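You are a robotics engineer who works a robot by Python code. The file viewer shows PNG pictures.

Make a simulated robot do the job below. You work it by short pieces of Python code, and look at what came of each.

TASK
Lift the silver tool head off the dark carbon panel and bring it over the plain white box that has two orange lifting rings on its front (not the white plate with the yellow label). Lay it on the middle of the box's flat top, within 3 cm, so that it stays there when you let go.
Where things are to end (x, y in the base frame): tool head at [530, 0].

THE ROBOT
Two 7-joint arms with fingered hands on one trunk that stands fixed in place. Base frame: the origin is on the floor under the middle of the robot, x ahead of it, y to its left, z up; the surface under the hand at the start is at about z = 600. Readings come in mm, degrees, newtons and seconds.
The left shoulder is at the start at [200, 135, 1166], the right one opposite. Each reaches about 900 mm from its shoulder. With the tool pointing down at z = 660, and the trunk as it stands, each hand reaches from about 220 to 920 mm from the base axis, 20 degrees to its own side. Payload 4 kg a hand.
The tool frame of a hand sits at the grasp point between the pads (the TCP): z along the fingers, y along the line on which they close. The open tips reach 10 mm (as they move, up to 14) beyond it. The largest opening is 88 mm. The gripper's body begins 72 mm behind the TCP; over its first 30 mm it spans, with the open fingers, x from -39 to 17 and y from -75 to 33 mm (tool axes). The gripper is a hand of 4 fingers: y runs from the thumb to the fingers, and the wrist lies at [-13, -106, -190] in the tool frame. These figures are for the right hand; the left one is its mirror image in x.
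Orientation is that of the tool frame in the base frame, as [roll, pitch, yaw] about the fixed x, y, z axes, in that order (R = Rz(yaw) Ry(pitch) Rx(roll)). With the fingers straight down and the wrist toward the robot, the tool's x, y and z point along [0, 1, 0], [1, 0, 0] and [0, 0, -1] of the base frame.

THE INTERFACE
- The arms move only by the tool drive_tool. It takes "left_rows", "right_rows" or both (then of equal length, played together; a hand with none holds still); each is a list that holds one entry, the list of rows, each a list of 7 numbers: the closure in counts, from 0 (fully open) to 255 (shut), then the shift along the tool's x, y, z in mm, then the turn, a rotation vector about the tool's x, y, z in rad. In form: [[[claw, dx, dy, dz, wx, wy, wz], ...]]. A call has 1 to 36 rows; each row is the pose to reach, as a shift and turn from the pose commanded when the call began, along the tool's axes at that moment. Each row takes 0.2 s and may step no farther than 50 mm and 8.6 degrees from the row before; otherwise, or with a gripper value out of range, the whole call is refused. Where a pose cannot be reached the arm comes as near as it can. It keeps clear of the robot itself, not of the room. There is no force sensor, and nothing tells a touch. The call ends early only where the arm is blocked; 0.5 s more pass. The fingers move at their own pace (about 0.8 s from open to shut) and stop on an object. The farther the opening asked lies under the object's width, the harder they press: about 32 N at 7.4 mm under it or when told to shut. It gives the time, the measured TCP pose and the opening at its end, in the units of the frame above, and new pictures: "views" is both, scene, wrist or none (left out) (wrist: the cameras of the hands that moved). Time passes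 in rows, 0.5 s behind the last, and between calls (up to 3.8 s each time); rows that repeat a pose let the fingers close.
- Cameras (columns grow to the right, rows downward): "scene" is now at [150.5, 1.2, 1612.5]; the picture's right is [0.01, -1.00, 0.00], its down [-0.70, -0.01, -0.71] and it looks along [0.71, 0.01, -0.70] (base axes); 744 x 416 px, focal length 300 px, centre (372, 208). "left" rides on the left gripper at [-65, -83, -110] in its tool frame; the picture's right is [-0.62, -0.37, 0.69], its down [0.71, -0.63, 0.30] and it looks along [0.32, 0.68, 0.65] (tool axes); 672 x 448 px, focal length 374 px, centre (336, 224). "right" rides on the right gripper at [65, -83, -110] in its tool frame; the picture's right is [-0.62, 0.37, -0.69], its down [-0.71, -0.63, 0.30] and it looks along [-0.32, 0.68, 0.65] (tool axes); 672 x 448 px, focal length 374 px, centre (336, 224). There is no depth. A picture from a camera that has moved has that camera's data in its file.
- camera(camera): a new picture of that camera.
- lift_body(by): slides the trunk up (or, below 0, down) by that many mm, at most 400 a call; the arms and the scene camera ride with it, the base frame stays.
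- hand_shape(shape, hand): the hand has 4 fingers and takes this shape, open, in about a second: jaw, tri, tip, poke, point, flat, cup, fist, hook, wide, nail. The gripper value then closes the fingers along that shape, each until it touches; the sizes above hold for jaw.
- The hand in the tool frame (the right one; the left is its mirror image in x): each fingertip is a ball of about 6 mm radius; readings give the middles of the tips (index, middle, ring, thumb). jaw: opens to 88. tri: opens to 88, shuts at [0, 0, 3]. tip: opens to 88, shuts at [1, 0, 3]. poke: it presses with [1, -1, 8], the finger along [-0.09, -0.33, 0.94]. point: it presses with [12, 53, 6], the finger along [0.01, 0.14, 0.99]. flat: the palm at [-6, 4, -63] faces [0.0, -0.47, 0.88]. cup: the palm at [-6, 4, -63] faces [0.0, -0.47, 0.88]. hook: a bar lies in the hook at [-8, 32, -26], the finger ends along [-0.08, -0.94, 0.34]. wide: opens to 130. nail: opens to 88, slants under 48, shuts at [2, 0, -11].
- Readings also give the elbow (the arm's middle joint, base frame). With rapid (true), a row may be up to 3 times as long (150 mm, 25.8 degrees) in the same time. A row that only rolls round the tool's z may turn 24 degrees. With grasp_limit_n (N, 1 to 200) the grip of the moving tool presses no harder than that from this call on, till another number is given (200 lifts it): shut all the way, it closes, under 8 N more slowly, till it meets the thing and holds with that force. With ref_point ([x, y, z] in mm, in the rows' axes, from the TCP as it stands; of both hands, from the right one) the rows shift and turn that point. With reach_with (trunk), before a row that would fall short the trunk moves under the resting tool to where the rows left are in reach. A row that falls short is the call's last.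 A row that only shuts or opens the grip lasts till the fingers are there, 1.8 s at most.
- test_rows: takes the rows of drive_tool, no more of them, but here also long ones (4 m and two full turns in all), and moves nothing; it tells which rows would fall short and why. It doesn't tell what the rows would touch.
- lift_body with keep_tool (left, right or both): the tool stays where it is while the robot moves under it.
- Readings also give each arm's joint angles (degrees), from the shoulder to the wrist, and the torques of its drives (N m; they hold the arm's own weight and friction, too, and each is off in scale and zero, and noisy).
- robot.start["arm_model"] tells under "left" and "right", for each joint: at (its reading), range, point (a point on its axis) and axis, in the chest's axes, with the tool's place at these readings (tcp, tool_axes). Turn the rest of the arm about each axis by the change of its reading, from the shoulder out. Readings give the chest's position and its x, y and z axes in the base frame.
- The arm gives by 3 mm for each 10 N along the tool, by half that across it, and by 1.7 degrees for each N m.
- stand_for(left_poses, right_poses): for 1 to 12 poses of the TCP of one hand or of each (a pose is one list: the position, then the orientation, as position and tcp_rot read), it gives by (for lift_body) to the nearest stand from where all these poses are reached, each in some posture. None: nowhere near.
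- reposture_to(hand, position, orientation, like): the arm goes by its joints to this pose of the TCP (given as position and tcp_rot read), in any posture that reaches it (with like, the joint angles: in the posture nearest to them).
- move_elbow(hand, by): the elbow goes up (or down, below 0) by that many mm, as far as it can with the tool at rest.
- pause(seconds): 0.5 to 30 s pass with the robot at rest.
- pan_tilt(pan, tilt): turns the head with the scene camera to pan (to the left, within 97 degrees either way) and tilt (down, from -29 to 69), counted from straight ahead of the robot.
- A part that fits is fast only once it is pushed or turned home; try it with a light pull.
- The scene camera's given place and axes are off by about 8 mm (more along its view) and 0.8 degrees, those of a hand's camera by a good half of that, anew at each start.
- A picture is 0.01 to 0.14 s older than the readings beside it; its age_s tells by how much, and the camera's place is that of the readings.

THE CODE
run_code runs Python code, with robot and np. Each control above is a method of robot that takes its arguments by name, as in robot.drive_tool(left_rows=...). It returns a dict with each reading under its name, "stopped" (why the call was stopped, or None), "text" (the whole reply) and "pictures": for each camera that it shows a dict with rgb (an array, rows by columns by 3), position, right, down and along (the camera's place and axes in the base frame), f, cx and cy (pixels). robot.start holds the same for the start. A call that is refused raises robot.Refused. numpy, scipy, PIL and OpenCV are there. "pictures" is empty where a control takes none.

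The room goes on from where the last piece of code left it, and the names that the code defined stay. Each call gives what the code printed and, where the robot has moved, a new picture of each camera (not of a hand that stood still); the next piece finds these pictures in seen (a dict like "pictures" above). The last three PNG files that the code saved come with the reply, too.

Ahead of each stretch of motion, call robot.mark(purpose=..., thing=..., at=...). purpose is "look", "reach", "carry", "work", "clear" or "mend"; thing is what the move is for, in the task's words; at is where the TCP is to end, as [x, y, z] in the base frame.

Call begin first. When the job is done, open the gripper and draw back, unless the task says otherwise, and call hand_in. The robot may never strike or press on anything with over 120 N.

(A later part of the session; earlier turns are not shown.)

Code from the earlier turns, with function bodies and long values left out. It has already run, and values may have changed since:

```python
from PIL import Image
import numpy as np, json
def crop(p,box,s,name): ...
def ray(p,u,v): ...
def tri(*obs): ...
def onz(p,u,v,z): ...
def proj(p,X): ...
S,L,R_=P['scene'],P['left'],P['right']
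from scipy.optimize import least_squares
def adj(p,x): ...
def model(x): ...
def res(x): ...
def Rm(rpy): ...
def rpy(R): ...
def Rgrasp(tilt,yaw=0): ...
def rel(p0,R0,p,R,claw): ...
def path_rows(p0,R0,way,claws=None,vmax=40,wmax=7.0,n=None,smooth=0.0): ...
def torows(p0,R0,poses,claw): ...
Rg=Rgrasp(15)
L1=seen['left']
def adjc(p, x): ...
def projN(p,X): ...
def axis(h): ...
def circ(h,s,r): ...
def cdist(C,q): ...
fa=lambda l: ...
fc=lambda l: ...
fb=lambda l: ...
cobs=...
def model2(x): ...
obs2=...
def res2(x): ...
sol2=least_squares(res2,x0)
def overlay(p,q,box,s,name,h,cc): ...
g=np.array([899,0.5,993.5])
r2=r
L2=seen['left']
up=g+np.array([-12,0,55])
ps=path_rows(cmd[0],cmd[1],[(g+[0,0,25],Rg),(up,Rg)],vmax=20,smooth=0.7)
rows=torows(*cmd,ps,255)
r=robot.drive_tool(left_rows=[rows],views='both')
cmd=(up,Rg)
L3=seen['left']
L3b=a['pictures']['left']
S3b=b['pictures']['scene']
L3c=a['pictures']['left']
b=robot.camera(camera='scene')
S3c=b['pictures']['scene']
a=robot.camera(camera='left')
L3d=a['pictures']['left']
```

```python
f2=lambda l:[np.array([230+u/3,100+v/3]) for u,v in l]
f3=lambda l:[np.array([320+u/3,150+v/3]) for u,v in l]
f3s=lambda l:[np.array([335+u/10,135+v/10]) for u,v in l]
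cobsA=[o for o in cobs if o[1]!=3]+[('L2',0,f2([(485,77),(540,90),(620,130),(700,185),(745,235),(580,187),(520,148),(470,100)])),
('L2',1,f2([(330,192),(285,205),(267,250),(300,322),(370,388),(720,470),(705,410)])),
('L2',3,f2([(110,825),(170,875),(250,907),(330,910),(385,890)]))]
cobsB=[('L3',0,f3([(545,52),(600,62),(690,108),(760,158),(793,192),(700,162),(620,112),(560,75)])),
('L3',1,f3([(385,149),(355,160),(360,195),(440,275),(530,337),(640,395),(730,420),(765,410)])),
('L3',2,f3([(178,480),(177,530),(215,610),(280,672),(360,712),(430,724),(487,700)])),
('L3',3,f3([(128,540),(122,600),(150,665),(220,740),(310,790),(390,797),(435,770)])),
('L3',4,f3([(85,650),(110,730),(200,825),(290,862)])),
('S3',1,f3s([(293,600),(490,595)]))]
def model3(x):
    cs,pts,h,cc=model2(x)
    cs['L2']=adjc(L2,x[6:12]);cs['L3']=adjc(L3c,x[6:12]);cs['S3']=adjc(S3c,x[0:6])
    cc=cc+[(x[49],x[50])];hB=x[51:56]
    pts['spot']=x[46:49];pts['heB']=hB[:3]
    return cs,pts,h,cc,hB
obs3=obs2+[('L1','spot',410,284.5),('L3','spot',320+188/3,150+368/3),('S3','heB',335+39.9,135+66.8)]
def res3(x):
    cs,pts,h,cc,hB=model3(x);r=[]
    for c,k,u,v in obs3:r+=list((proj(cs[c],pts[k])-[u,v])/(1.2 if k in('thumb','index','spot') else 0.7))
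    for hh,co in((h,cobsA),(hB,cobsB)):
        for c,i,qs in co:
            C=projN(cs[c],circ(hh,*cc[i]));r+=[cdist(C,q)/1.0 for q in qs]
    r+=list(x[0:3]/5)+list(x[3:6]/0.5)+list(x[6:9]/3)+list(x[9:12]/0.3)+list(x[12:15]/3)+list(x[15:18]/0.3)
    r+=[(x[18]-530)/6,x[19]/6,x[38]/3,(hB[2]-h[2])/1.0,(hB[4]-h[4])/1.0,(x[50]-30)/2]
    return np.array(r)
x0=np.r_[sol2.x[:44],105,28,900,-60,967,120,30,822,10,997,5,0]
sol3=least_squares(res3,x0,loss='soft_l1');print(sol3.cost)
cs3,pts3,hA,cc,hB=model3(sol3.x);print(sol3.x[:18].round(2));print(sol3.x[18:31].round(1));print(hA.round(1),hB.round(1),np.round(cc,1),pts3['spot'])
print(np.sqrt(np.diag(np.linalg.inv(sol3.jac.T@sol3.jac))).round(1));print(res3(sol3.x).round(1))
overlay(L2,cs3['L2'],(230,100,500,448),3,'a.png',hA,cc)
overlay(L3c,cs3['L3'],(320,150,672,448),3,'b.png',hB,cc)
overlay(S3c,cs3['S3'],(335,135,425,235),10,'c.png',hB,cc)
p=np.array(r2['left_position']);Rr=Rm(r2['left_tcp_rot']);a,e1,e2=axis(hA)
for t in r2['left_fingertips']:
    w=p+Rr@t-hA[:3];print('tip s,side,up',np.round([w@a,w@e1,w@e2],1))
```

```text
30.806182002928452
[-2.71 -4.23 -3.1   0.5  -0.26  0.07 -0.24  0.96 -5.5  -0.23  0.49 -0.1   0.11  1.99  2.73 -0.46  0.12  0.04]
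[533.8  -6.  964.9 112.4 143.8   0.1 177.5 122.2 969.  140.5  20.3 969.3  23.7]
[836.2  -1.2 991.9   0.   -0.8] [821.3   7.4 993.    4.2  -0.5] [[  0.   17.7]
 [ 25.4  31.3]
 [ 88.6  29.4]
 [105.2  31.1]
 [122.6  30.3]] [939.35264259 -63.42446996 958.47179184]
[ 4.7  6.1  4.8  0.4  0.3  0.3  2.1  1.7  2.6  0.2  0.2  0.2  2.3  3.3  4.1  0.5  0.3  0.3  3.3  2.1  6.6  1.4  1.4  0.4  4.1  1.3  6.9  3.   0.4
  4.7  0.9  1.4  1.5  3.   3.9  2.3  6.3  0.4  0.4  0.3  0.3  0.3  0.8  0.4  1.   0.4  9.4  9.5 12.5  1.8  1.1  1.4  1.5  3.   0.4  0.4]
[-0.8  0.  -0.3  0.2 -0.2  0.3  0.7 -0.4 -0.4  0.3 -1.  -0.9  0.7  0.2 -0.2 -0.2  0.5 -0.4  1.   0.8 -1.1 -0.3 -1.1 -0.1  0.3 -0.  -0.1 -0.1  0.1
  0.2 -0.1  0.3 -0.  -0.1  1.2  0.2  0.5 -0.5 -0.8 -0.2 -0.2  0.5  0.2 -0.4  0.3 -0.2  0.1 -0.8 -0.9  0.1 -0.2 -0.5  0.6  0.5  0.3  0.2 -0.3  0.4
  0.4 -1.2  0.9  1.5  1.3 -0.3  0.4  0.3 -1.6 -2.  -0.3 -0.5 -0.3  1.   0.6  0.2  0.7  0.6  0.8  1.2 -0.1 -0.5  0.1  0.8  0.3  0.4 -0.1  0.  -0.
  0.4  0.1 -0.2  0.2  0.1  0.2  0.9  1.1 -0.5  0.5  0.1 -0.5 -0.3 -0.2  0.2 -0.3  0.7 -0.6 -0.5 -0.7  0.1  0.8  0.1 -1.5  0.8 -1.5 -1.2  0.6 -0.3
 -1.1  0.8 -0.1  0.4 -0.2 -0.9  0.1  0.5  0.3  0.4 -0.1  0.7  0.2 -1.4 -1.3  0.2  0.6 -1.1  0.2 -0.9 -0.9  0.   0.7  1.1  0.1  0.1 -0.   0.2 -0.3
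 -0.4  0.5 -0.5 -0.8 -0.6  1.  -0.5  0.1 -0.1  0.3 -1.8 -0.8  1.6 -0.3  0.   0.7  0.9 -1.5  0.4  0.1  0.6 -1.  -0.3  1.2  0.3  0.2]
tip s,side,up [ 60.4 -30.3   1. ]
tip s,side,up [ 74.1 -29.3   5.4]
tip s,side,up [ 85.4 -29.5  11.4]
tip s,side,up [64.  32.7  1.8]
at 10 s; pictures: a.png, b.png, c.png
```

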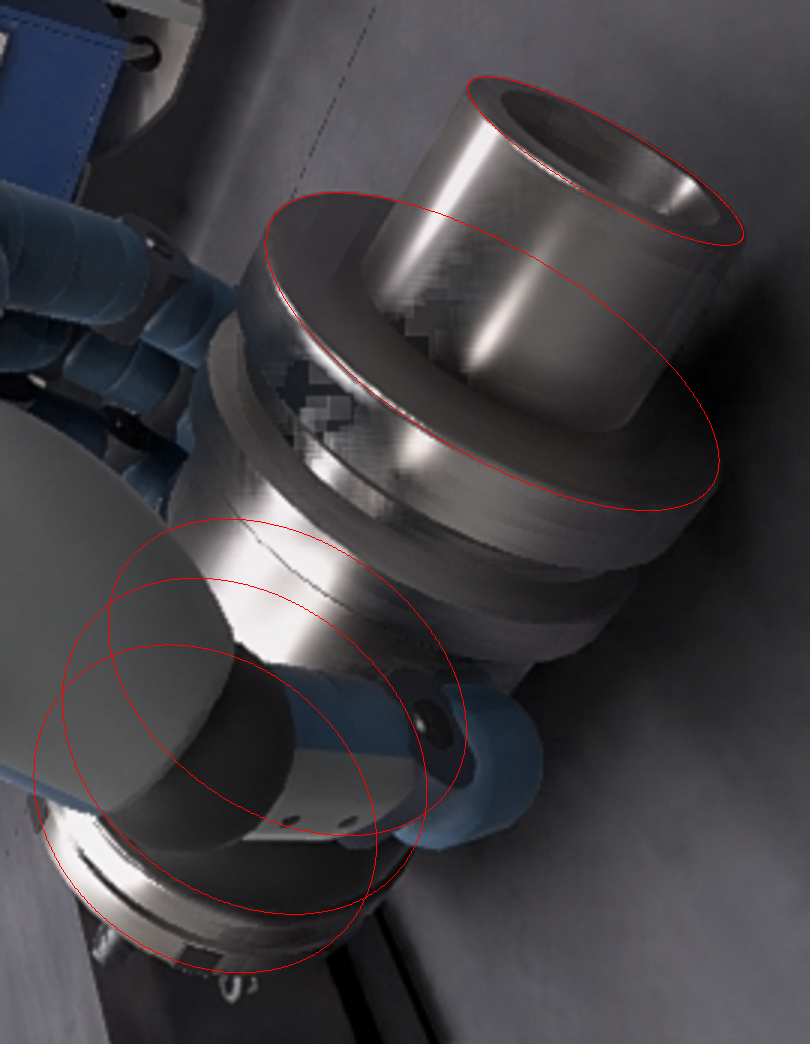

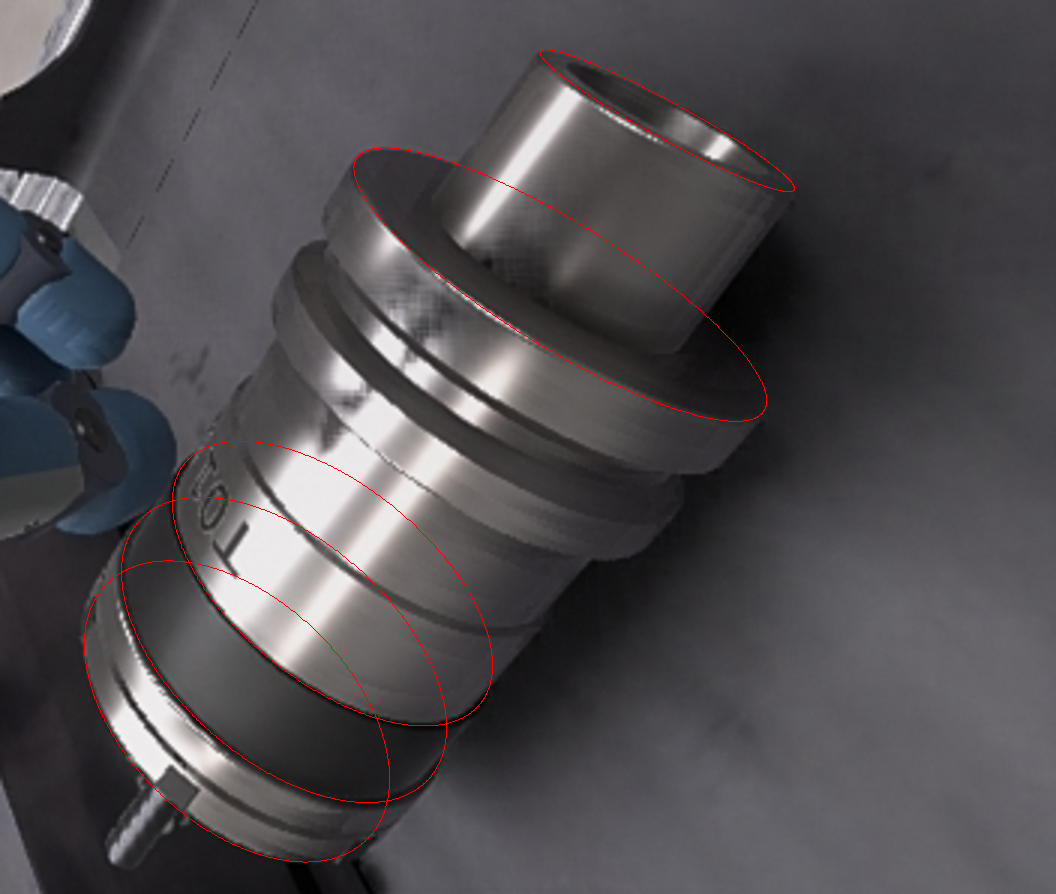

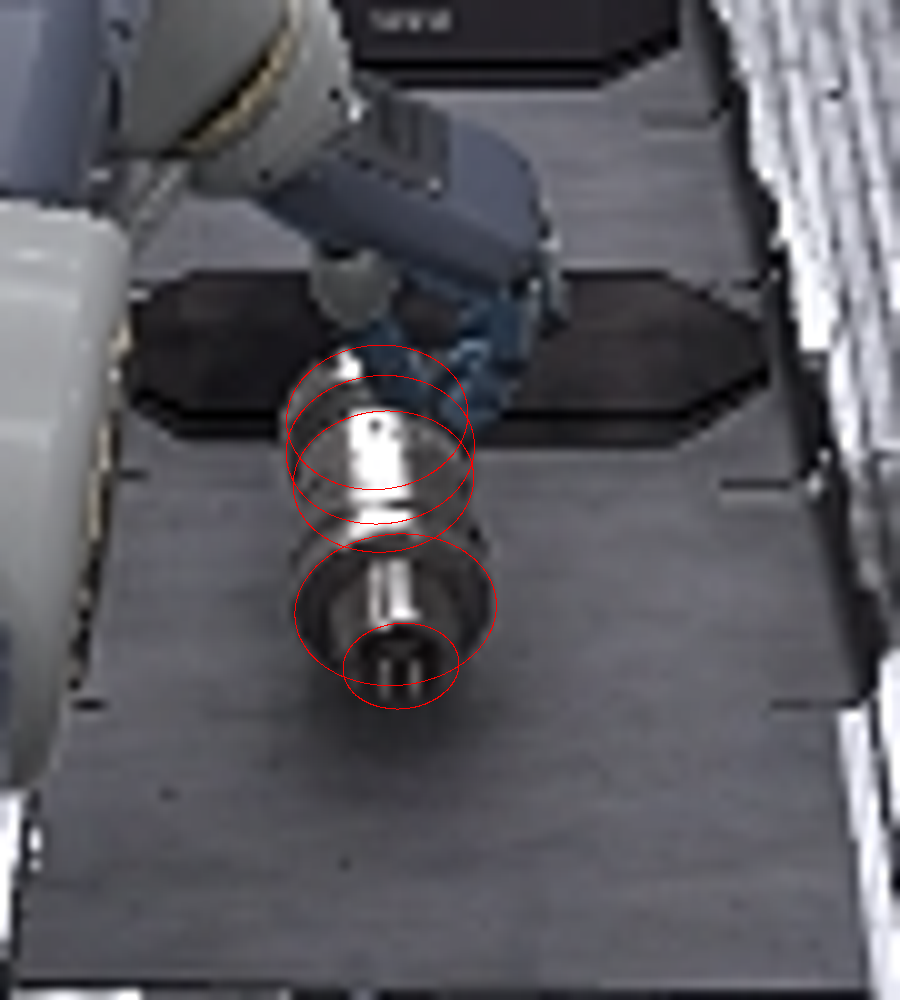

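```python
import cv2
def gray(p): return cv2.cvtColor(np.asarray(p['rgb']).astype(np.uint8),cv2.COLOR_RGB2GRAY).astype(np.float32)
def ortho(p,q,z,xr,yr,st=0.5,rgb=False):
    xs=np.arange(xr[1],xr[0],-st);ys=np.arange(yr[1],yr[0],-st);X,Y=np.meshgrid(xs,ys,indexing='ij')
    W=np.c_[X.ravel(),Y.ravel(),np.full(X.size,z)];uv=projN(q,W).astype(np.float32)-0.5
    src=np.asarray(p['rgb']).astype(np.uint8) if rgb else gray(p)
    im=cv2.remap(src,uv[:,0].reshape(X.shape),uv[:,1].reshape(X.shape),cv2.INTER_CUBIC)
    m=((uv[:,0]>3)&(uv[:,0]<src.shape[1]-4)&(uv[:,1]>3)&(uv[:,1]<src.shape[0]-4)).reshape(X.shape)
    return im,m
ims=[ortho(p,cs3[k],963,(690,1020),(-140,140),0.7,True)[0] for p,k in((L,'L'),(L1,'L1'),(L2,'L2'),(L3c,'L3'))]
o=np.vstack([np.hstack(ims[:2]),np.hstack(ims[2:])]).astype(float)
Image.fromarray(np.clip((o-40)*2.5,0,255).astype(np.uint8)).resize((1200,1416)).save('a.png')
def hp(a): return cv2.GaussianBlur(a,(0,0),1.5)-cv2.GaussianBlur(a,(0,0),8)
for name,cams in(('fit',cs3),('nominal',dict(L=L,L1=L1,L2=L2,L3=L3c))):
  for (pa,ka),(pb,kb) in(((L1,'L1'),(L2,'L2')),((L1,'L1'),(L3c,'L3')),((L3c,'L3'),(L2,'L2')),((L,'L'),(L1,'L1')),((L,'L'),(L3c,'L3'))):
    out=[]
    for z in np.arange(945,985,1.):
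        A,ma=ortho(pa,cams[ka],z,(730,815),(-90,60));B,mb=ortho(pb,cams[kb],z,(730,815),(-90,60))
        m=cv2.erode((ma&mb&(A<135)&(B<135)).astype(np.uint8),np.ones((35,35)))>0
        a_,b_=hp(A)[m],hp(B)[m];out.append((np.corrcoef(a_,b_)[0,1] if m.sum()>500 else 0,z,m.sum()))
    print(name,ka,kb,max(out))
```

```text
fit L1 L2 (np.float64(0.891682289202159), np.float64(959.0), np.int64(9818))
fit L1 L3 (np.float64(0.8323587016416828), np.float64(963.0), np.int64(19963))
fit L3 L2 (np.float64(0.8879716840047257), np.float64(959.0), np.int64(9171))
fit L L1 (np.float64(0.8884634017623739), np.float64(963.0), np.int64(14414))
fit L L3 (np.float64(0.7589155332819898), np.float64(963.0), np.int64(10360))
nominal L1 L2 (np.float64(0.791935157243548), np.float64(956.0), np.int64(8557))
nominal L1 L3 (np.float64(0.7977810611448853), np.float64(959.0), np.int64(17942))
nominal L3 L2 (np.float64(0.8951168020959975), np.float64(955.0), np.int64(8122))
nominal L L1 (np.float64(0.5674962755025748), np.float64(967.0), np.int64(10607))
nominal L L3 (np.float64(0.5665202139949334), np.float64(968.0), np.int64(7612))
at 10 s; pictures: a.png
```

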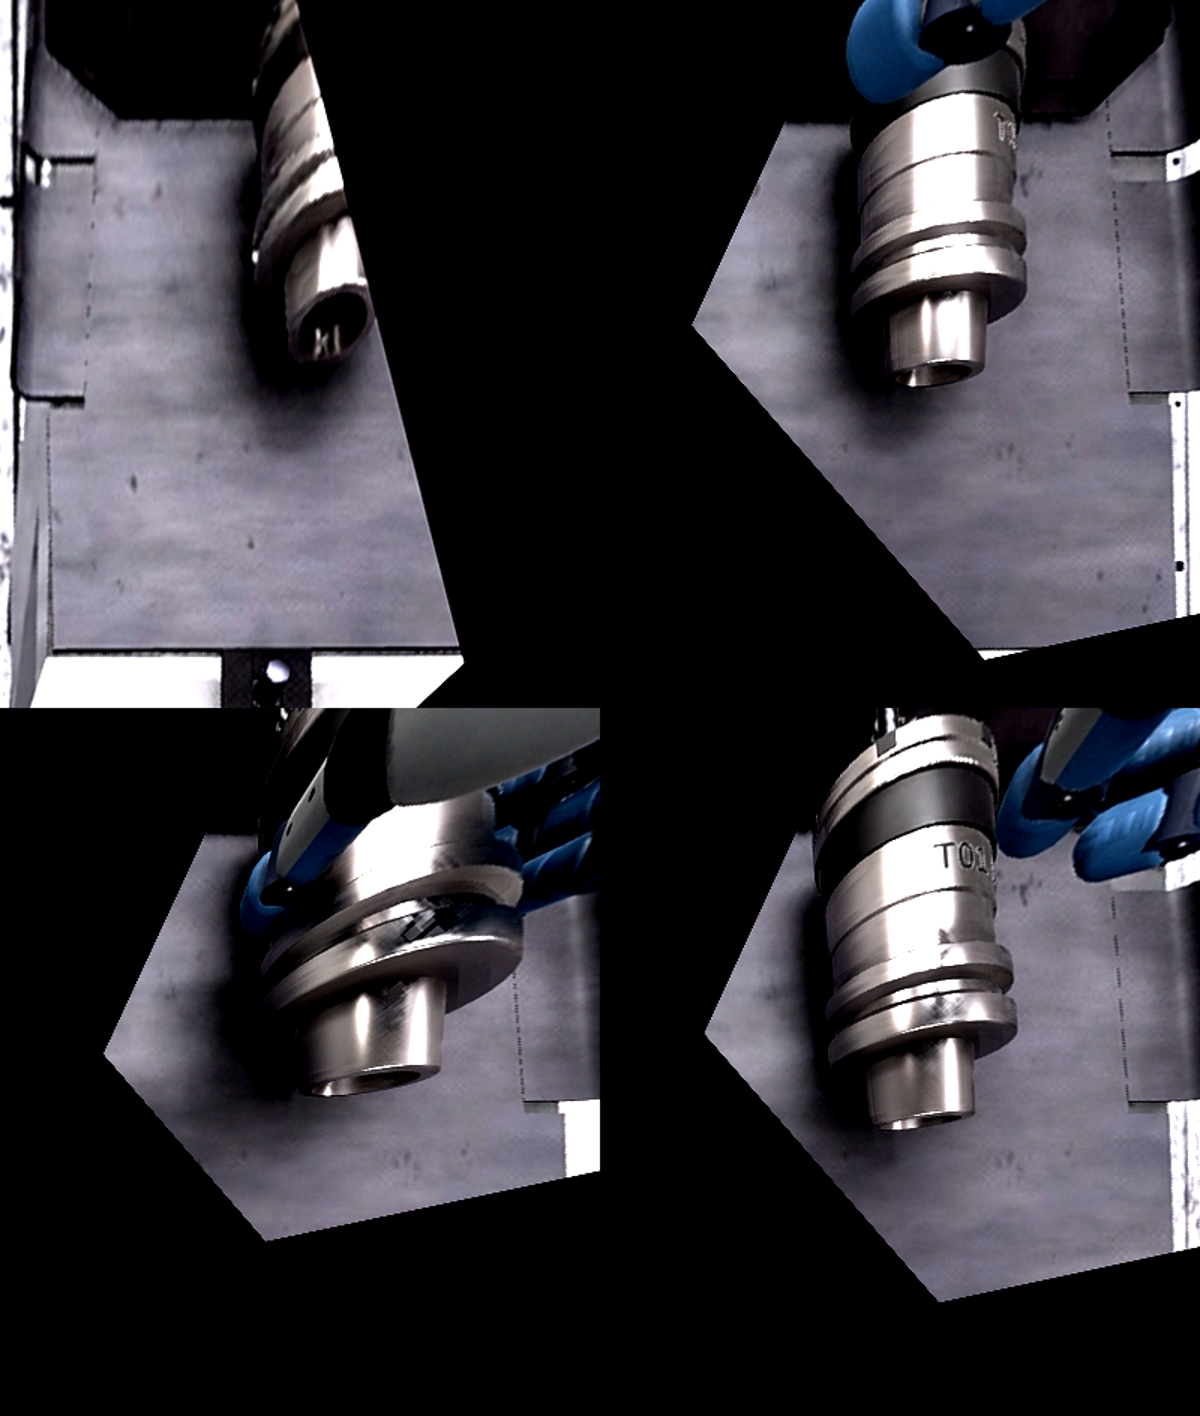

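```python
aB=axis(hB)[0];gB=hB[:3]+69*aB;gB[1]+=0.5;gB[2]=975.5;print(gB)
for tilt in (6,8,10,12,15):
    RB=Rgrasp(tilt,4.2)
    rows=[rel(*cmd,p,RB,0) for p in(gB-70*RB[:,2],gB-35*RB[:,2],gB,gB+[8,0,0],gB+[0,0,40],[700,5,1040],[530,0,1030],[530,0,975],[515,0,1100])]
    print(tilt,robot.test_rows(left_rows=[rows])['text'][:260])
```

```text
[890.08970853  12.96772359 975.5       ]
6 every row is in reach
left fingertips at the last pose, as now bent (base frame): [[511.0, -9.0, 1098.0], [525.0, -8.0, 1100.0], [538.0, -11.0, 1104.0], [514.0, 5.0, 1100.0]]
8 every row is in reach
left fingertips at the last pose, as now bent (base frame): [[511.0, -9.0, 1098.0], [525.0, -8.0, 1100.0], [538.0, -11.0, 1105.0], [515.0, 5.0, 1100.0]]
10 every row is in reach
left fingertips at the last pose, as now bent (base frame): [[511.0, -9.0, 1098.0], [525.0, -8.0, 1100.0], [538.0, -11.0, 1106.0], [515.0, 5.0, 1100.0]]
12 every row is in reach
left fingertips at the last pose, as now bent (base frame): [[511.0, -9.0, 1098.0], [525.0, -8.0, 1101.0], [538.0, -11.0, 1106.0], [515.0, 5.0, 1100.0]]
15 every row is in reach
left fingertips at the last pose, as now bent (base frame): [[511.0, -9.0, 1097.0], [525.0, -8.0, 1101.0], [538.0, -11.0, 1108.0], [515.0, 5.0, 1100.0]]
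at 10 s; pictures: scene, left
```

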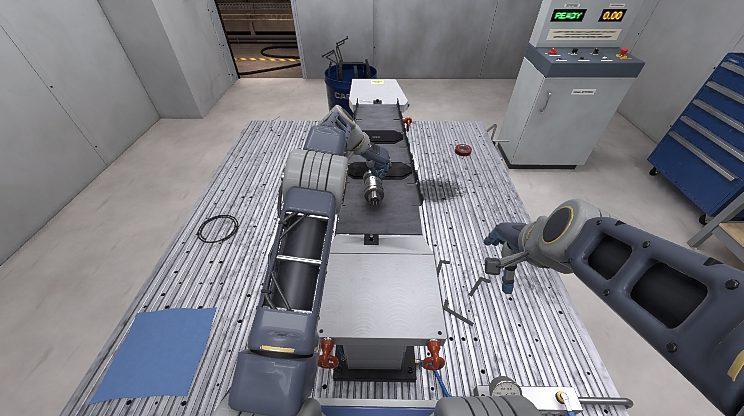

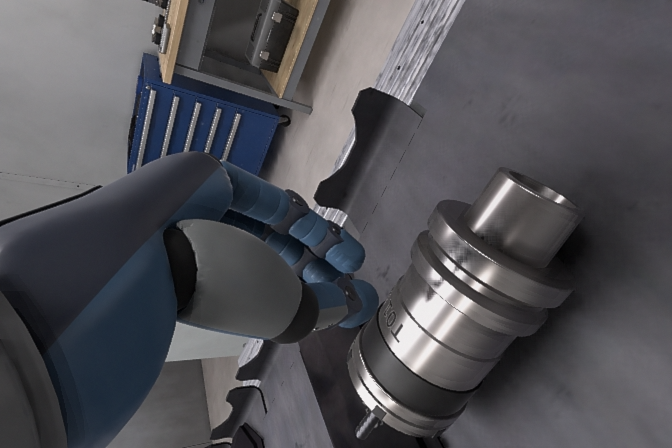

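```python
RB=Rgrasp(8,4.2)
robot.mark(purpose='mend',thing='silver tool head',at=[float(a) for a in gB])
top=np.array([886,12.7,1043.])
ps=path_rows(cmd[0],cmd[1],[(top,RB)],n=4)+path_rows(top,RB,[(gB,RB)],vmax=20)
rows=torows(*cmd,ps,0);print(np.round(rows,2));print(robot.test_rows(left_rows=[rows])['text'])
r=robot.drive_tool(left_rows=[rows],views='both');print(r['text']);cmd=(gB,RB);r4=r
L4=r['pictures']['left'];S4=r['pictures']['scene']
overlay(L4,adjc(L4,sol3.x[6:12]),(200,60,520,448),3,'a.png',hB,cc)
crop(S4,(335,135,425,235),10,'c.png')
```

```text
[[  0.    -0.3   -1.52   0.63   0.    -0.02  -0.01]
 [  0.    -1.19  -6.1    2.53   0.01  -0.06  -0.04]
 [  0.    -2.09 -10.68   4.42   0.01  -0.11  -0.06]
 [  0.    -2.39 -12.2    5.05   0.01  -0.12  -0.07]
 [  0.    -3.16 -12.22   8.84   0.01  -0.12  -0.07]
 [  0.    -5.48 -12.26  20.2    0.01  -0.12  -0.07]
 [  0.    -9.15 -12.33  38.18   0.01  -0.12  -0.07]
 [  0.   -12.82 -12.41  56.17   0.01  -0.12  -0.07]
 [  0.   -15.14 -12.45  67.53   0.01  -0.12  -0.07]
 [  0.   -15.91 -12.47  71.31   0.01  -0.12  -0.07]]
every row is in reach
left fingertips at the last pose, as now bent (base frame): [[886.0, 4.0, 974.0], [900.0, 5.0, 976.0], [914.0, 2.0, 981.0], [890.0, 18.0, 976.0]]
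time: 12.3
left_position: [889.6, 13.2, 977.2]
left_tcp_rot: [180.0, -7.8, 4.2]
left_gripper_width: 80.3
left_shape: jaw
left_fingertips: [[-5.2, 48.4, 2.6], [10.0, 48.7, 4.3], [23.2, 49.4, 0.1], [0.2, -51.2, 0.8]]
left_joint angles: [-5.8, 72.4, -14.2, 38.0, 54.7, 68.1, -106.5]
left_joint torques: [-0.28, -23.11, -0.16, -5.51, 0.52, 0.0, -0.13]
left_elbow: [554.0, 107.7, 1240.7]
right_position: [465.1, -215.0, 1177.7]
right_tcp_rot: [-179.9, 0.1, 90.0]
right_gripper_width: 87.6
right_shape: jaw
right_fingertips: [[5.4, 48.5, 2.0], [-8.7, 49.9, 3.0], [-22.9, 49.6, 0.4], [-0.2, -50.2, 0.9]]
right_joint angles: [-2.9, -25.6, -24.0, 146.1, 7.6, 22.9, -28.1]
right_joint torques: [0.05, -0.03, 0.51, -5.84, 0.11, -0.39, 0.03]
right_elbow: [75.4, -155.2, 1505.7]
left joints allow a turn about the tool's z of: [0.0, -80.0]
trunk travel left (down, up): [-621.0, 149.0]
chest position: [201.3, 0.8, 1165.6]
chest axes: [[1.0, 0.0, -0.0014], [0.0, 1.0, 0.0001], [0.0014, -0.0001, 1.0]]
head pan, tilt: [0.8, 44.6]
at 12 s; pictures: scene, left, a.png, c.png
```

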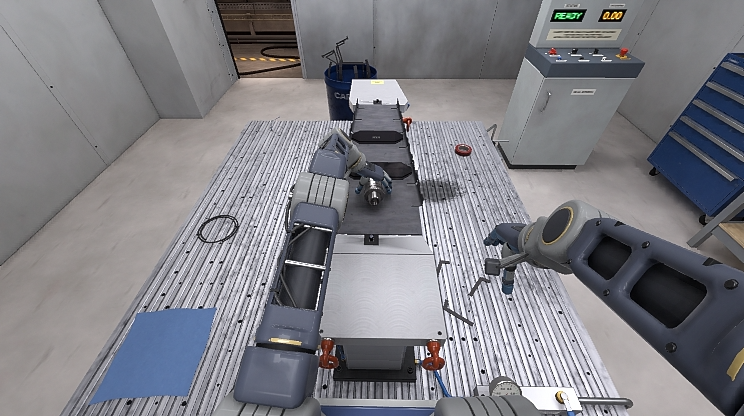

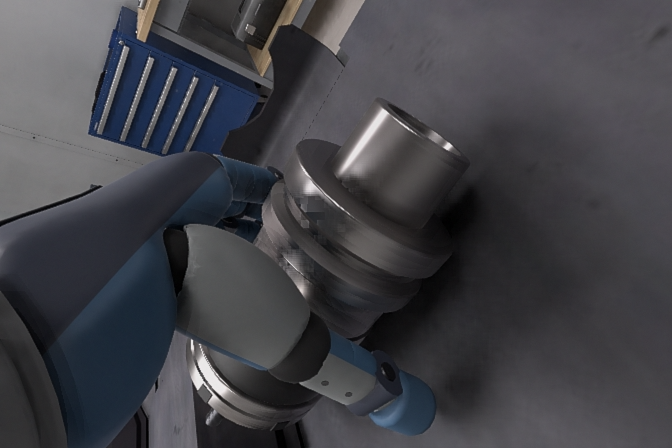

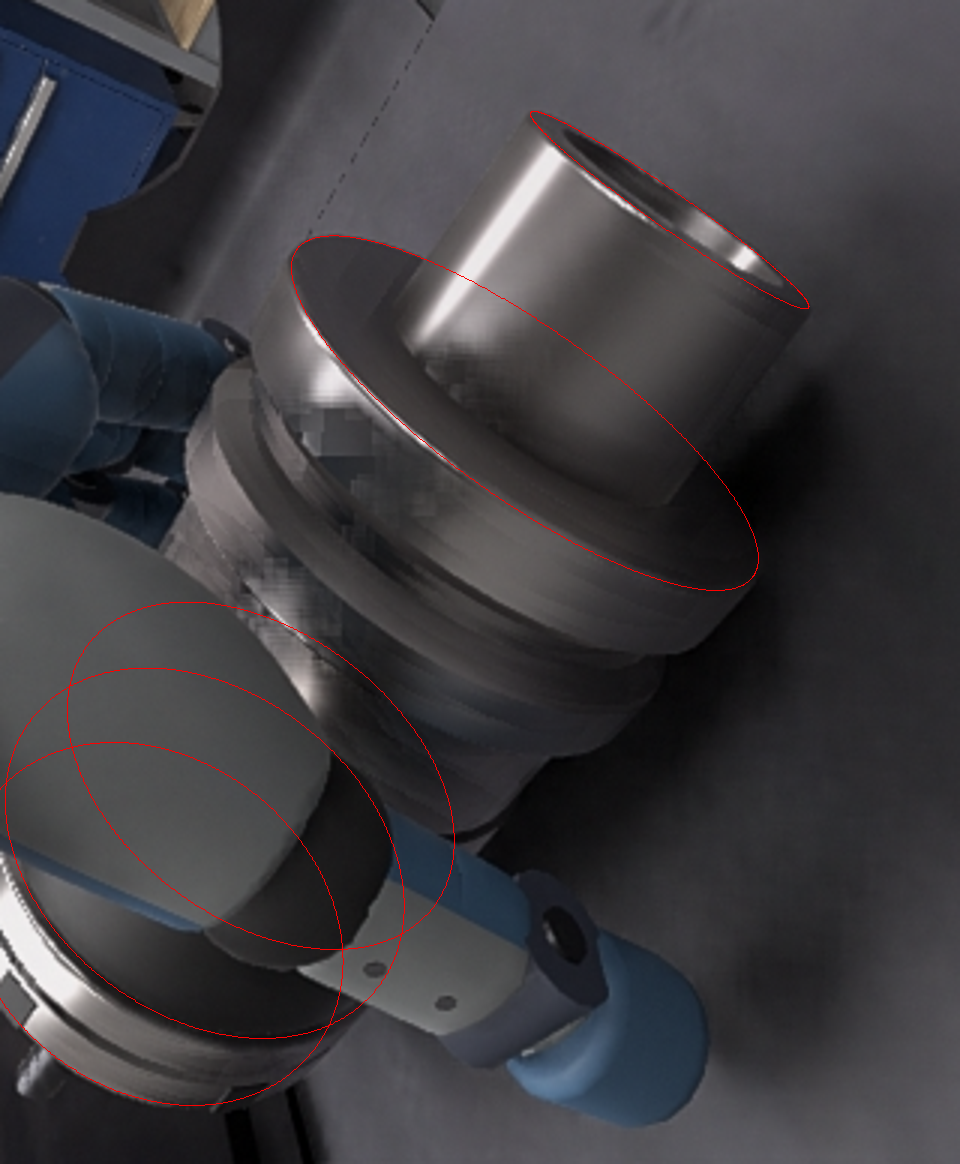

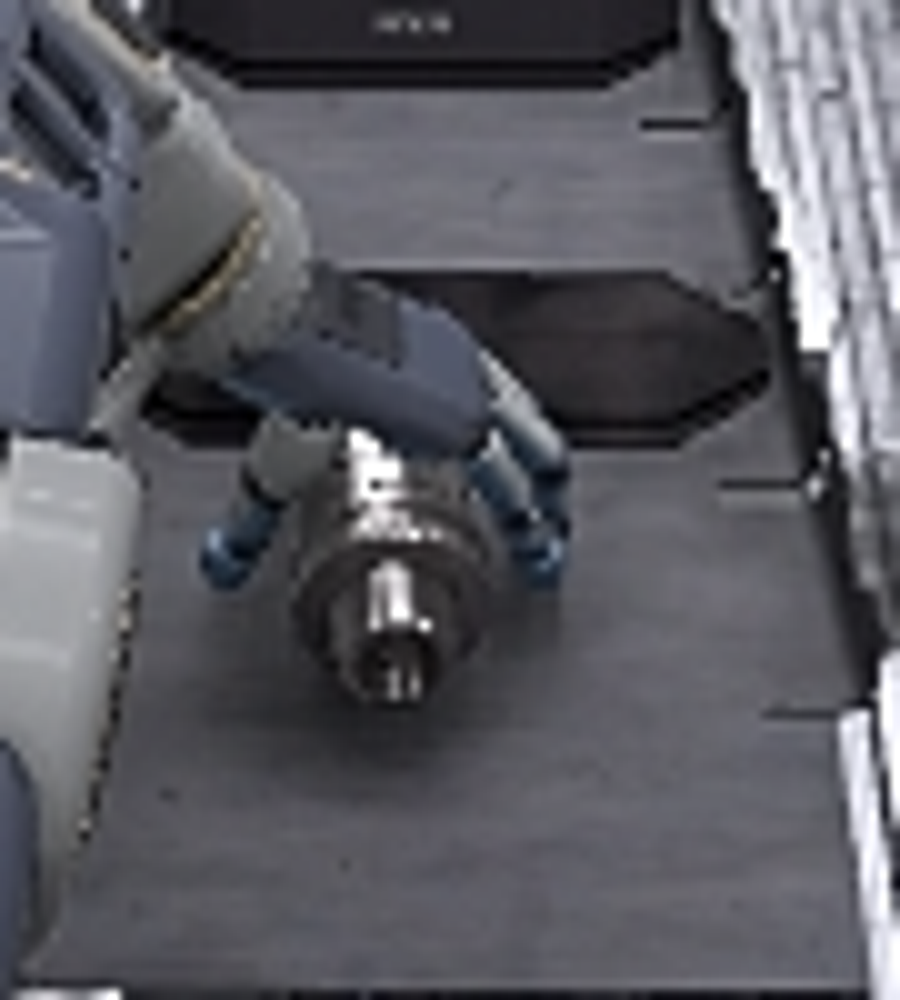

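```python
r=robot.drive_tool(left_rows=[[[255,0,0,0,0,0,0]]],views='both');print(r['text']);r5=r
L5=r['pictures']['left'];S5=r['pictures']['scene']
overlay(L5,adjc(L5,sol3.x[6:12]),(200,60,520,448),3,'a.png',hB,cc)
crop(S5,(335,135,425,235),10,'c.png')
p=np.array(r['left_position']);Rr=Rm(r['left_tcp_rot']);a,e1,e2=axis(hB)
for t in r['left_fingertips']:
    w=p+Rr@t-hB[:3];print('tip s,side,up',np.round([w@a,w@e1,w@e2],1))
```

```text
time: 16.0
left_position: [889.0, 11.6, 977.8]
left_tcp_rot: [180.0, -7.8, 4.2]
left_gripper_width: 44.7
left_shape: jaw
left_fingertips: [[-4.9, 28.8, 2.8], [9.0, 28.9, 2.3], [23.4, 29.9, 1.4], [0.5, -27.5, 2.2]]
left_joint angles: [-5.9, 72.4, -14.2, 38.0, 54.7, 68.0, -106.4]
left_joint torques: [1.59, -23.26, -1.24, -6.33, 0.11, 0.07, -0.07]
left_elbow: [554.0, 107.7, 1240.7]
right_position: [465.2, -215.2, 1177.7]
right_tcp_rot: [-179.9, 0.1, 90.0]
right_gripper_width: 87.6
right_shape: jaw
right_fingertips: [[5.4, 48.5, 2.0], [-8.7, 49.9, 3.0], [-22.9, 49.6, 0.4], [-0.2, -50.2, 0.9]]
right_joint angles: [-2.9, -25.6, -24.0, 146.1, 7.6, 23.0, -28.1]
right_joint torques: [0.2, 0.44, 0.42, -5.63, 0.14, -0.4, 0.03]
right_elbow: [75.4, -155.2, 1505.7]
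left joints allow a turn about the tool's z of: [0.0, -80.0]
trunk travel left (down, up): [-621.0, 149.0]
chest position: [201.3, 0.6, 1165.6]
chest axes: [[1.0, 0.0, -0.0015], [0.0, 1.0, 0.0002], [0.0015, -0.0002, 1.0]]
head pan, tilt: [0.8, 44.6]
tip s,side,up [ 63.5 -29.6 -18.1]
tip s,side,up [ 77.2 -29.7 -15.6]
tip s,side,up [ 91.3 -30.7 -12.7]
tip s,side,up [ 68.8  26.7 -16.8]
at 16 s; pictures: scene, left, a.png, c.png
```

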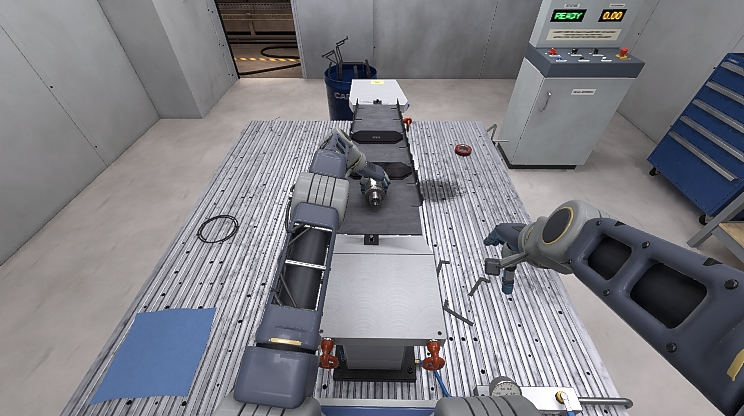

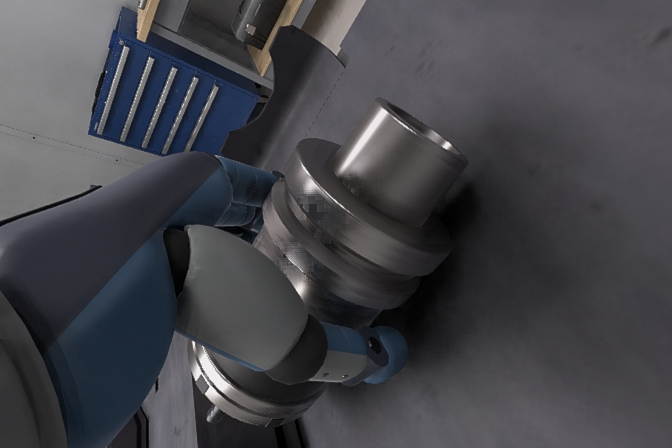

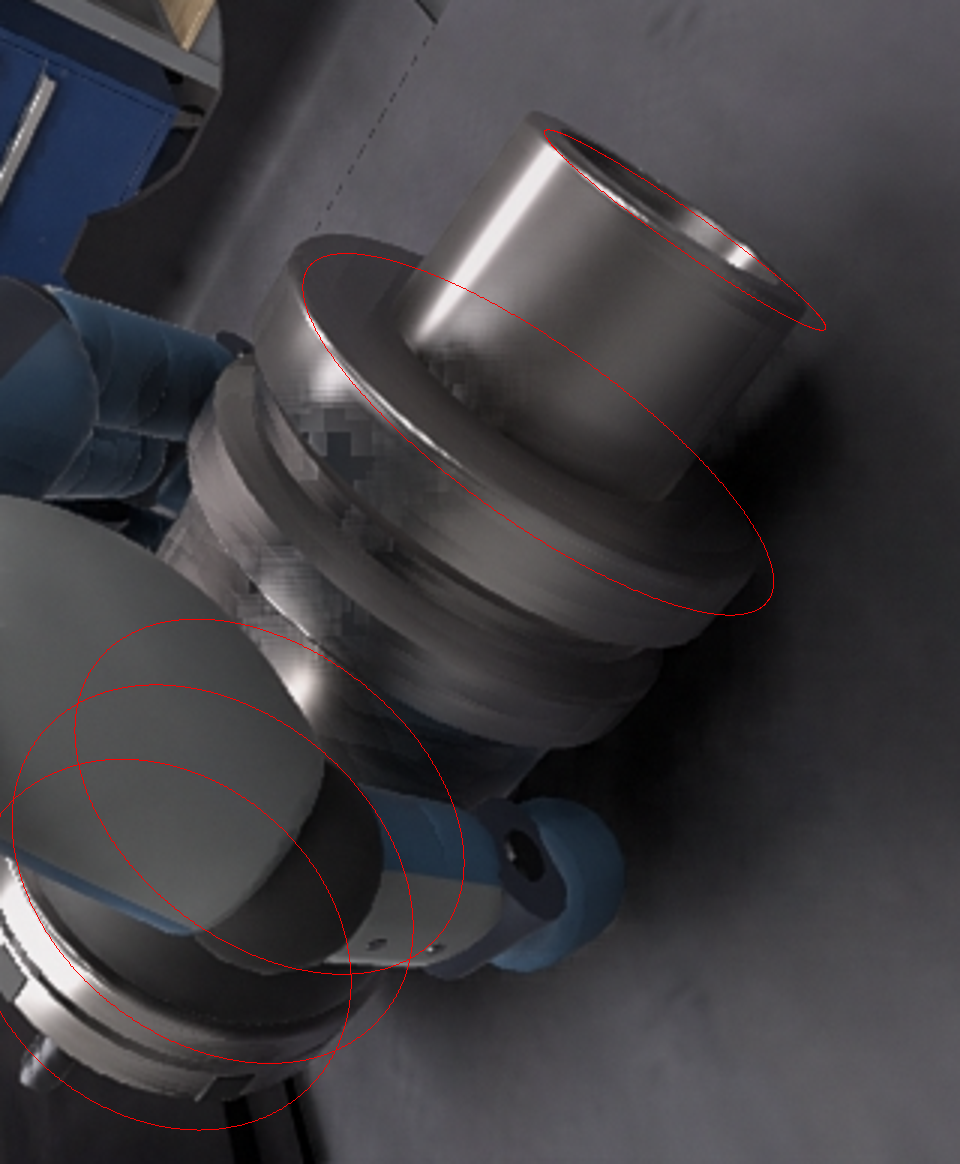

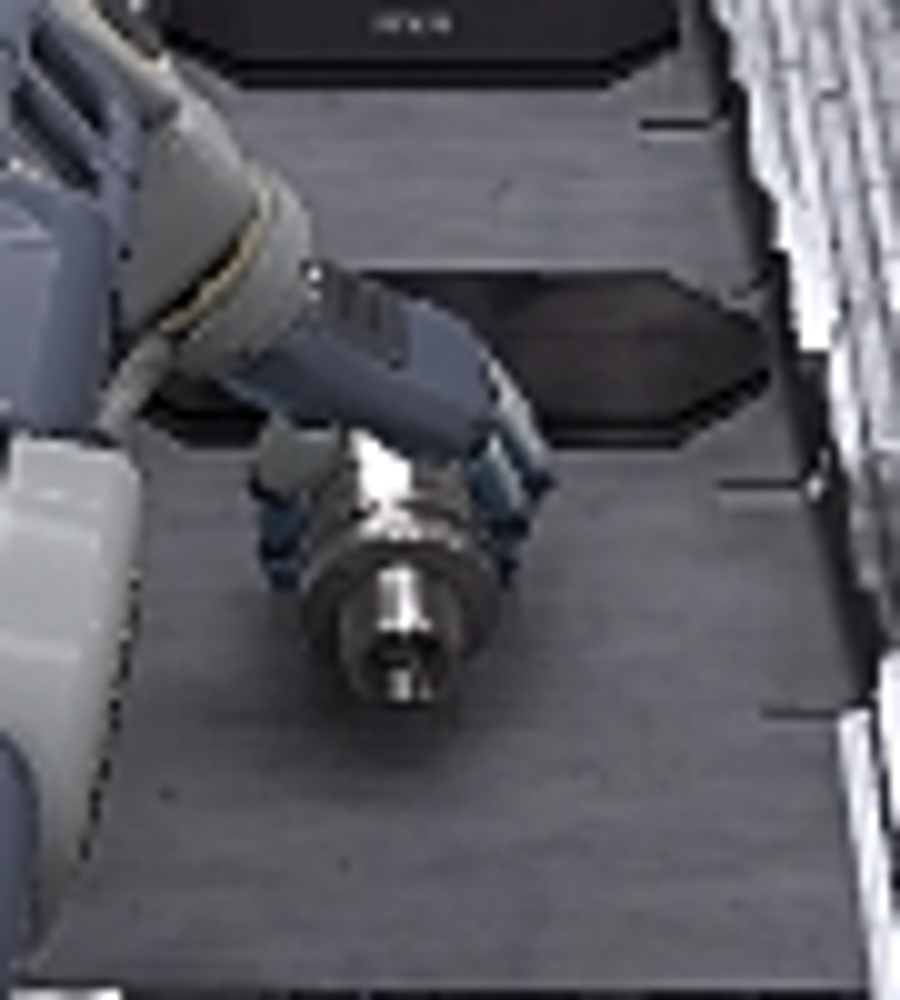

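```python
up=gB+np.array([-8,0,42])
robot.mark(purpose='carry',thing='silver tool head',at=[float(a) for a in up])
ps=path_rows(cmd[0],cmd[1],[(gB+[0,0,20],RB),(up,RB)],vmax=14,smooth=0.7)
rows=torows(*cmd,ps,255)
r=robot.drive_tool(left_rows=[rows],views='both');print(r['text']);cmd=(up,RB);r6=r
L6=r['pictures']['left'];S6=r['pictures']['scene']
crop(L6,(200,60,520,448),3,'a.png');crop(S6,(335,135,425,235),10,'c.png')
```

```text
time: 17.6
left_position: [881.7, 13.7, 1022.1]
left_tcp_rot: [-180.0, -8.1, 4.1]
left_gripper_width: 37.2
left_shape: jaw
left_fingertips: [[-4.9, 27.1, 3.0], [8.9, 27.0, 2.7], [22.3, 29.8, -0.5], [-0.9, -24.0, 1.7]]
left_joint angles: [-6.3, 66.2, -14.0, 43.2, 53.5, 68.8, -106.3]
left_joint torques: [-0.12, -31.96, 0.27, -11.03, 1.97, 0.28, 0.04]
left_elbow: [542.4, 106.0, 1277.5]
right_position: [465.2, -215.1, 1177.8]
right_tcp_rot: [-179.9, 0.1, 90.0]
right_gripper_width: 87.6
right_shape: jaw
right_fingertips: [[5.4, 48.5, 2.0], [-8.7, 49.9, 3.0], [-22.9, 49.6, 0.4], [-0.2, -50.2, 0.9]]
right_joint angles: [-2.9, -25.7, -23.9, 146.1, 7.5, 23.0, -28.1]
right_joint torques: [-0.09, 0.63, 0.48, -5.52, 0.14, -0.46, 0.01]
right_elbow: [74.7, -155.9, 1505.9]
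left joints allow a turn about the tool's z of: [10.0, -170.0]
trunk travel left (down, up): [-621.0, 149.0]
chest position: [201.8, 0.8, 1165.5]
chest axes: [[1.0, 0.0, -0.0019], [0.0, 1.0, 0.0001], [0.0019, -0.0001, 1.0]]
head pan, tilt: [0.8, 44.6]
at 18 s; pictures: scene, left, a.png, c.png
```

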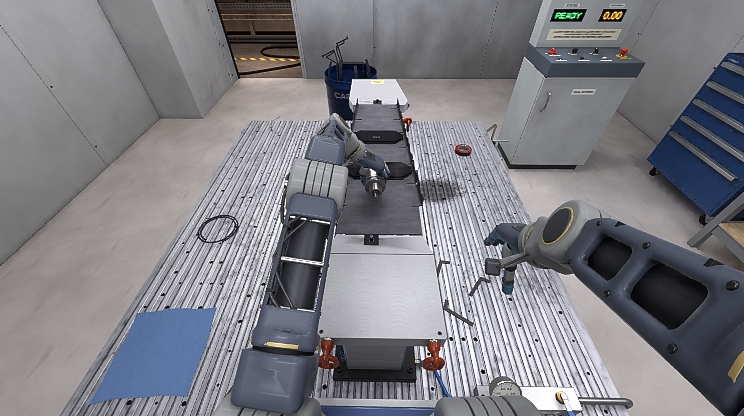

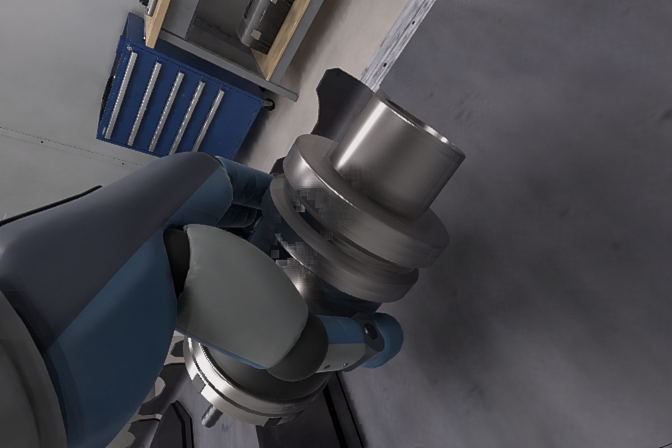

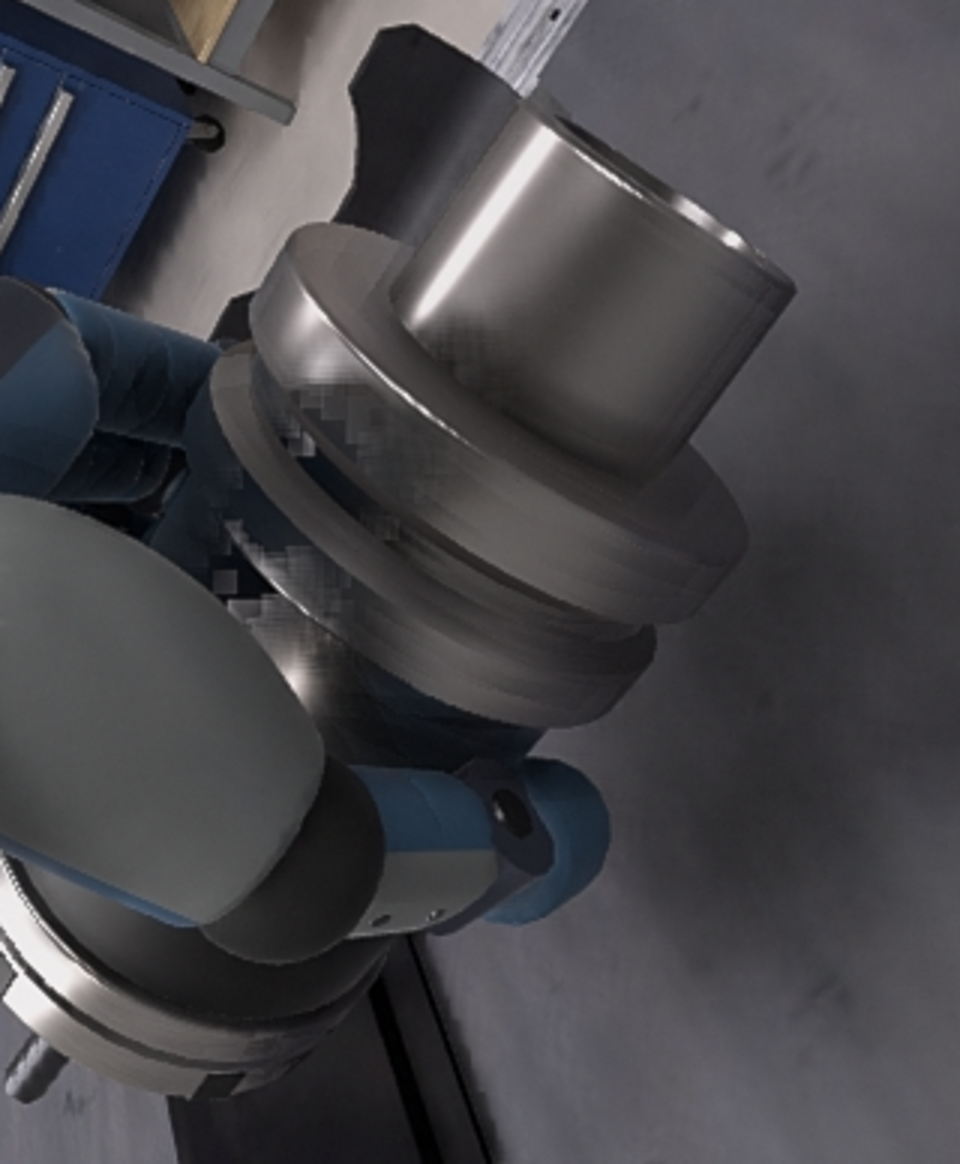

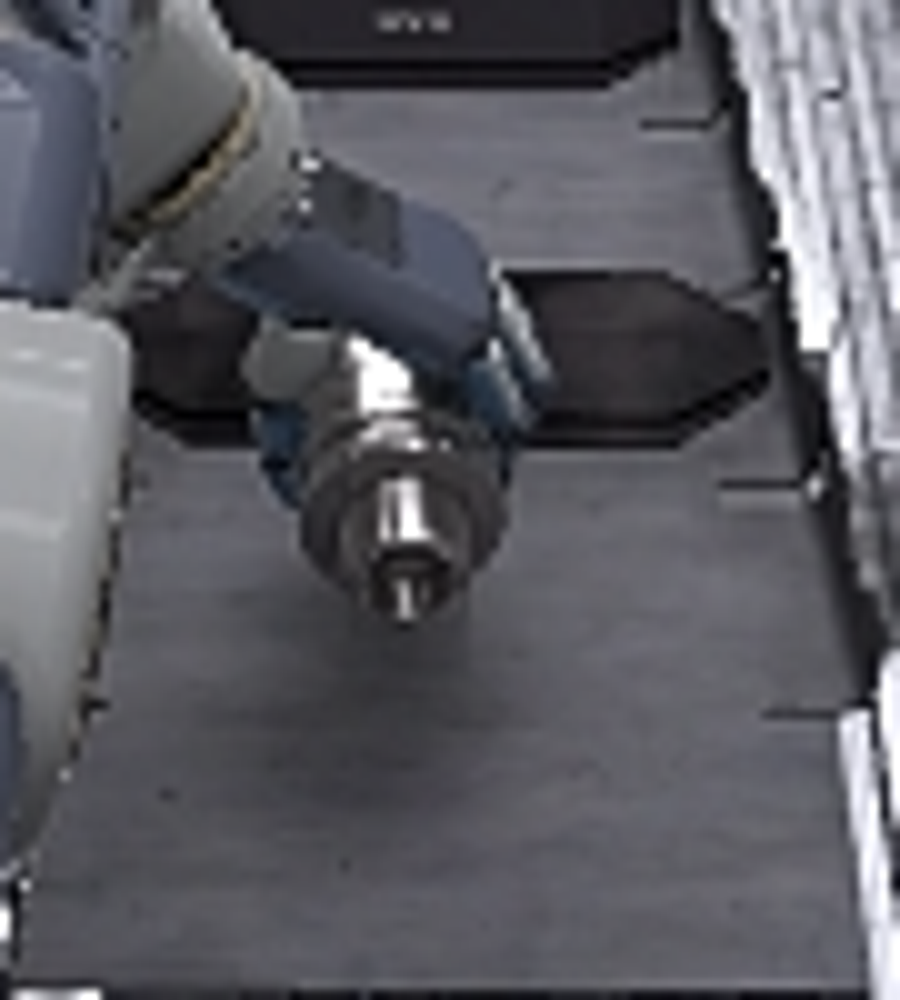

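```python
f6=lambda l:[np.array([200+u/3,60+v/3]) for u,v in l]
co6=[(0,f6([(535,90),(580,125),(700,207),(760,255),(796,290),(640,196),(570,142)])),
(1,f6([(320,224),(294,235),(293,265),(330,318),(385,378),(440,425),(748,540),(735,500),(700,452)])),
(3,f6([(20,860),(60,920),(130,975),(220,1013),(300,1018),(360,990)])),
(4,f6([(10,1000),(90,1065),(170,1095),(235,1097)]))]
def fithead(q,co,h0):
    f=lambda h:np.array([cdist(projN(q,circ(h,*cc[i])),p) for i,qs in co for p in qs]+list((h-h0)/20))
    s=least_squares(f,h0,loss='soft_l1');return s.x,s.cost
q6=adjc(L6,sol3.x[6:12]);h6,c=fithead(q6,co6,hB+[-8,0,45,0,0]);print(h6.round(1),c)
overlay(L6,q6,(200,60,520,448),3,'a.png',h6,cc)
p=np.array(r6['left_position']);Rr=Rm(r6['left_tcp_rot']);a,e1,e2=axis(h6)
mid_t=Rr.T@(h6[:3]+68*a-p);ax_t=Rr.T@a;print('mid in tool',mid_t.round(1),ax_t.round(3),'world off',(h6[:3]+68*a-p).round(1))
for s_,rad in((26,31.3),(47,31.3),(106,31),(122,30.5)):print(s_,(h6[:3]+s_*a-rad*e2)[2]-p[2])
RP=Rgrasp(8,0);over=np.array([531,0,1015.])
ps=path_rows(cmd[0],cmd[1],[(over,RP)],vmax=30)
print(len(ps),robot.test_rows(left_rows=[torows(*cmd,ps+[(over-[0,0,45],RP),(over+[0,0,60],RP)],255)])['text'])
```

```text
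[ 813.     3.6 1035.3    5.2    0.7] 8.527253970480857
mid in tool [  0.7   3.9 -14. ] [ 0.991 -0.019  0.129] world off [-1. -4. 14.]
26 -17.79895918561101
47 -17.54922561687181
106 -16.547614423428172
122 -15.857376584808662
15 every row is in reach
left fingertips at the last pose, as now bent (base frame): [[526.0, -27.0, 1073.0], [540.0, -27.0, 1075.0], [553.0, -30.0, 1080.0], [530.0, 24.0, 1075.0]]
at 18 s; pictures: scene, a.png
```

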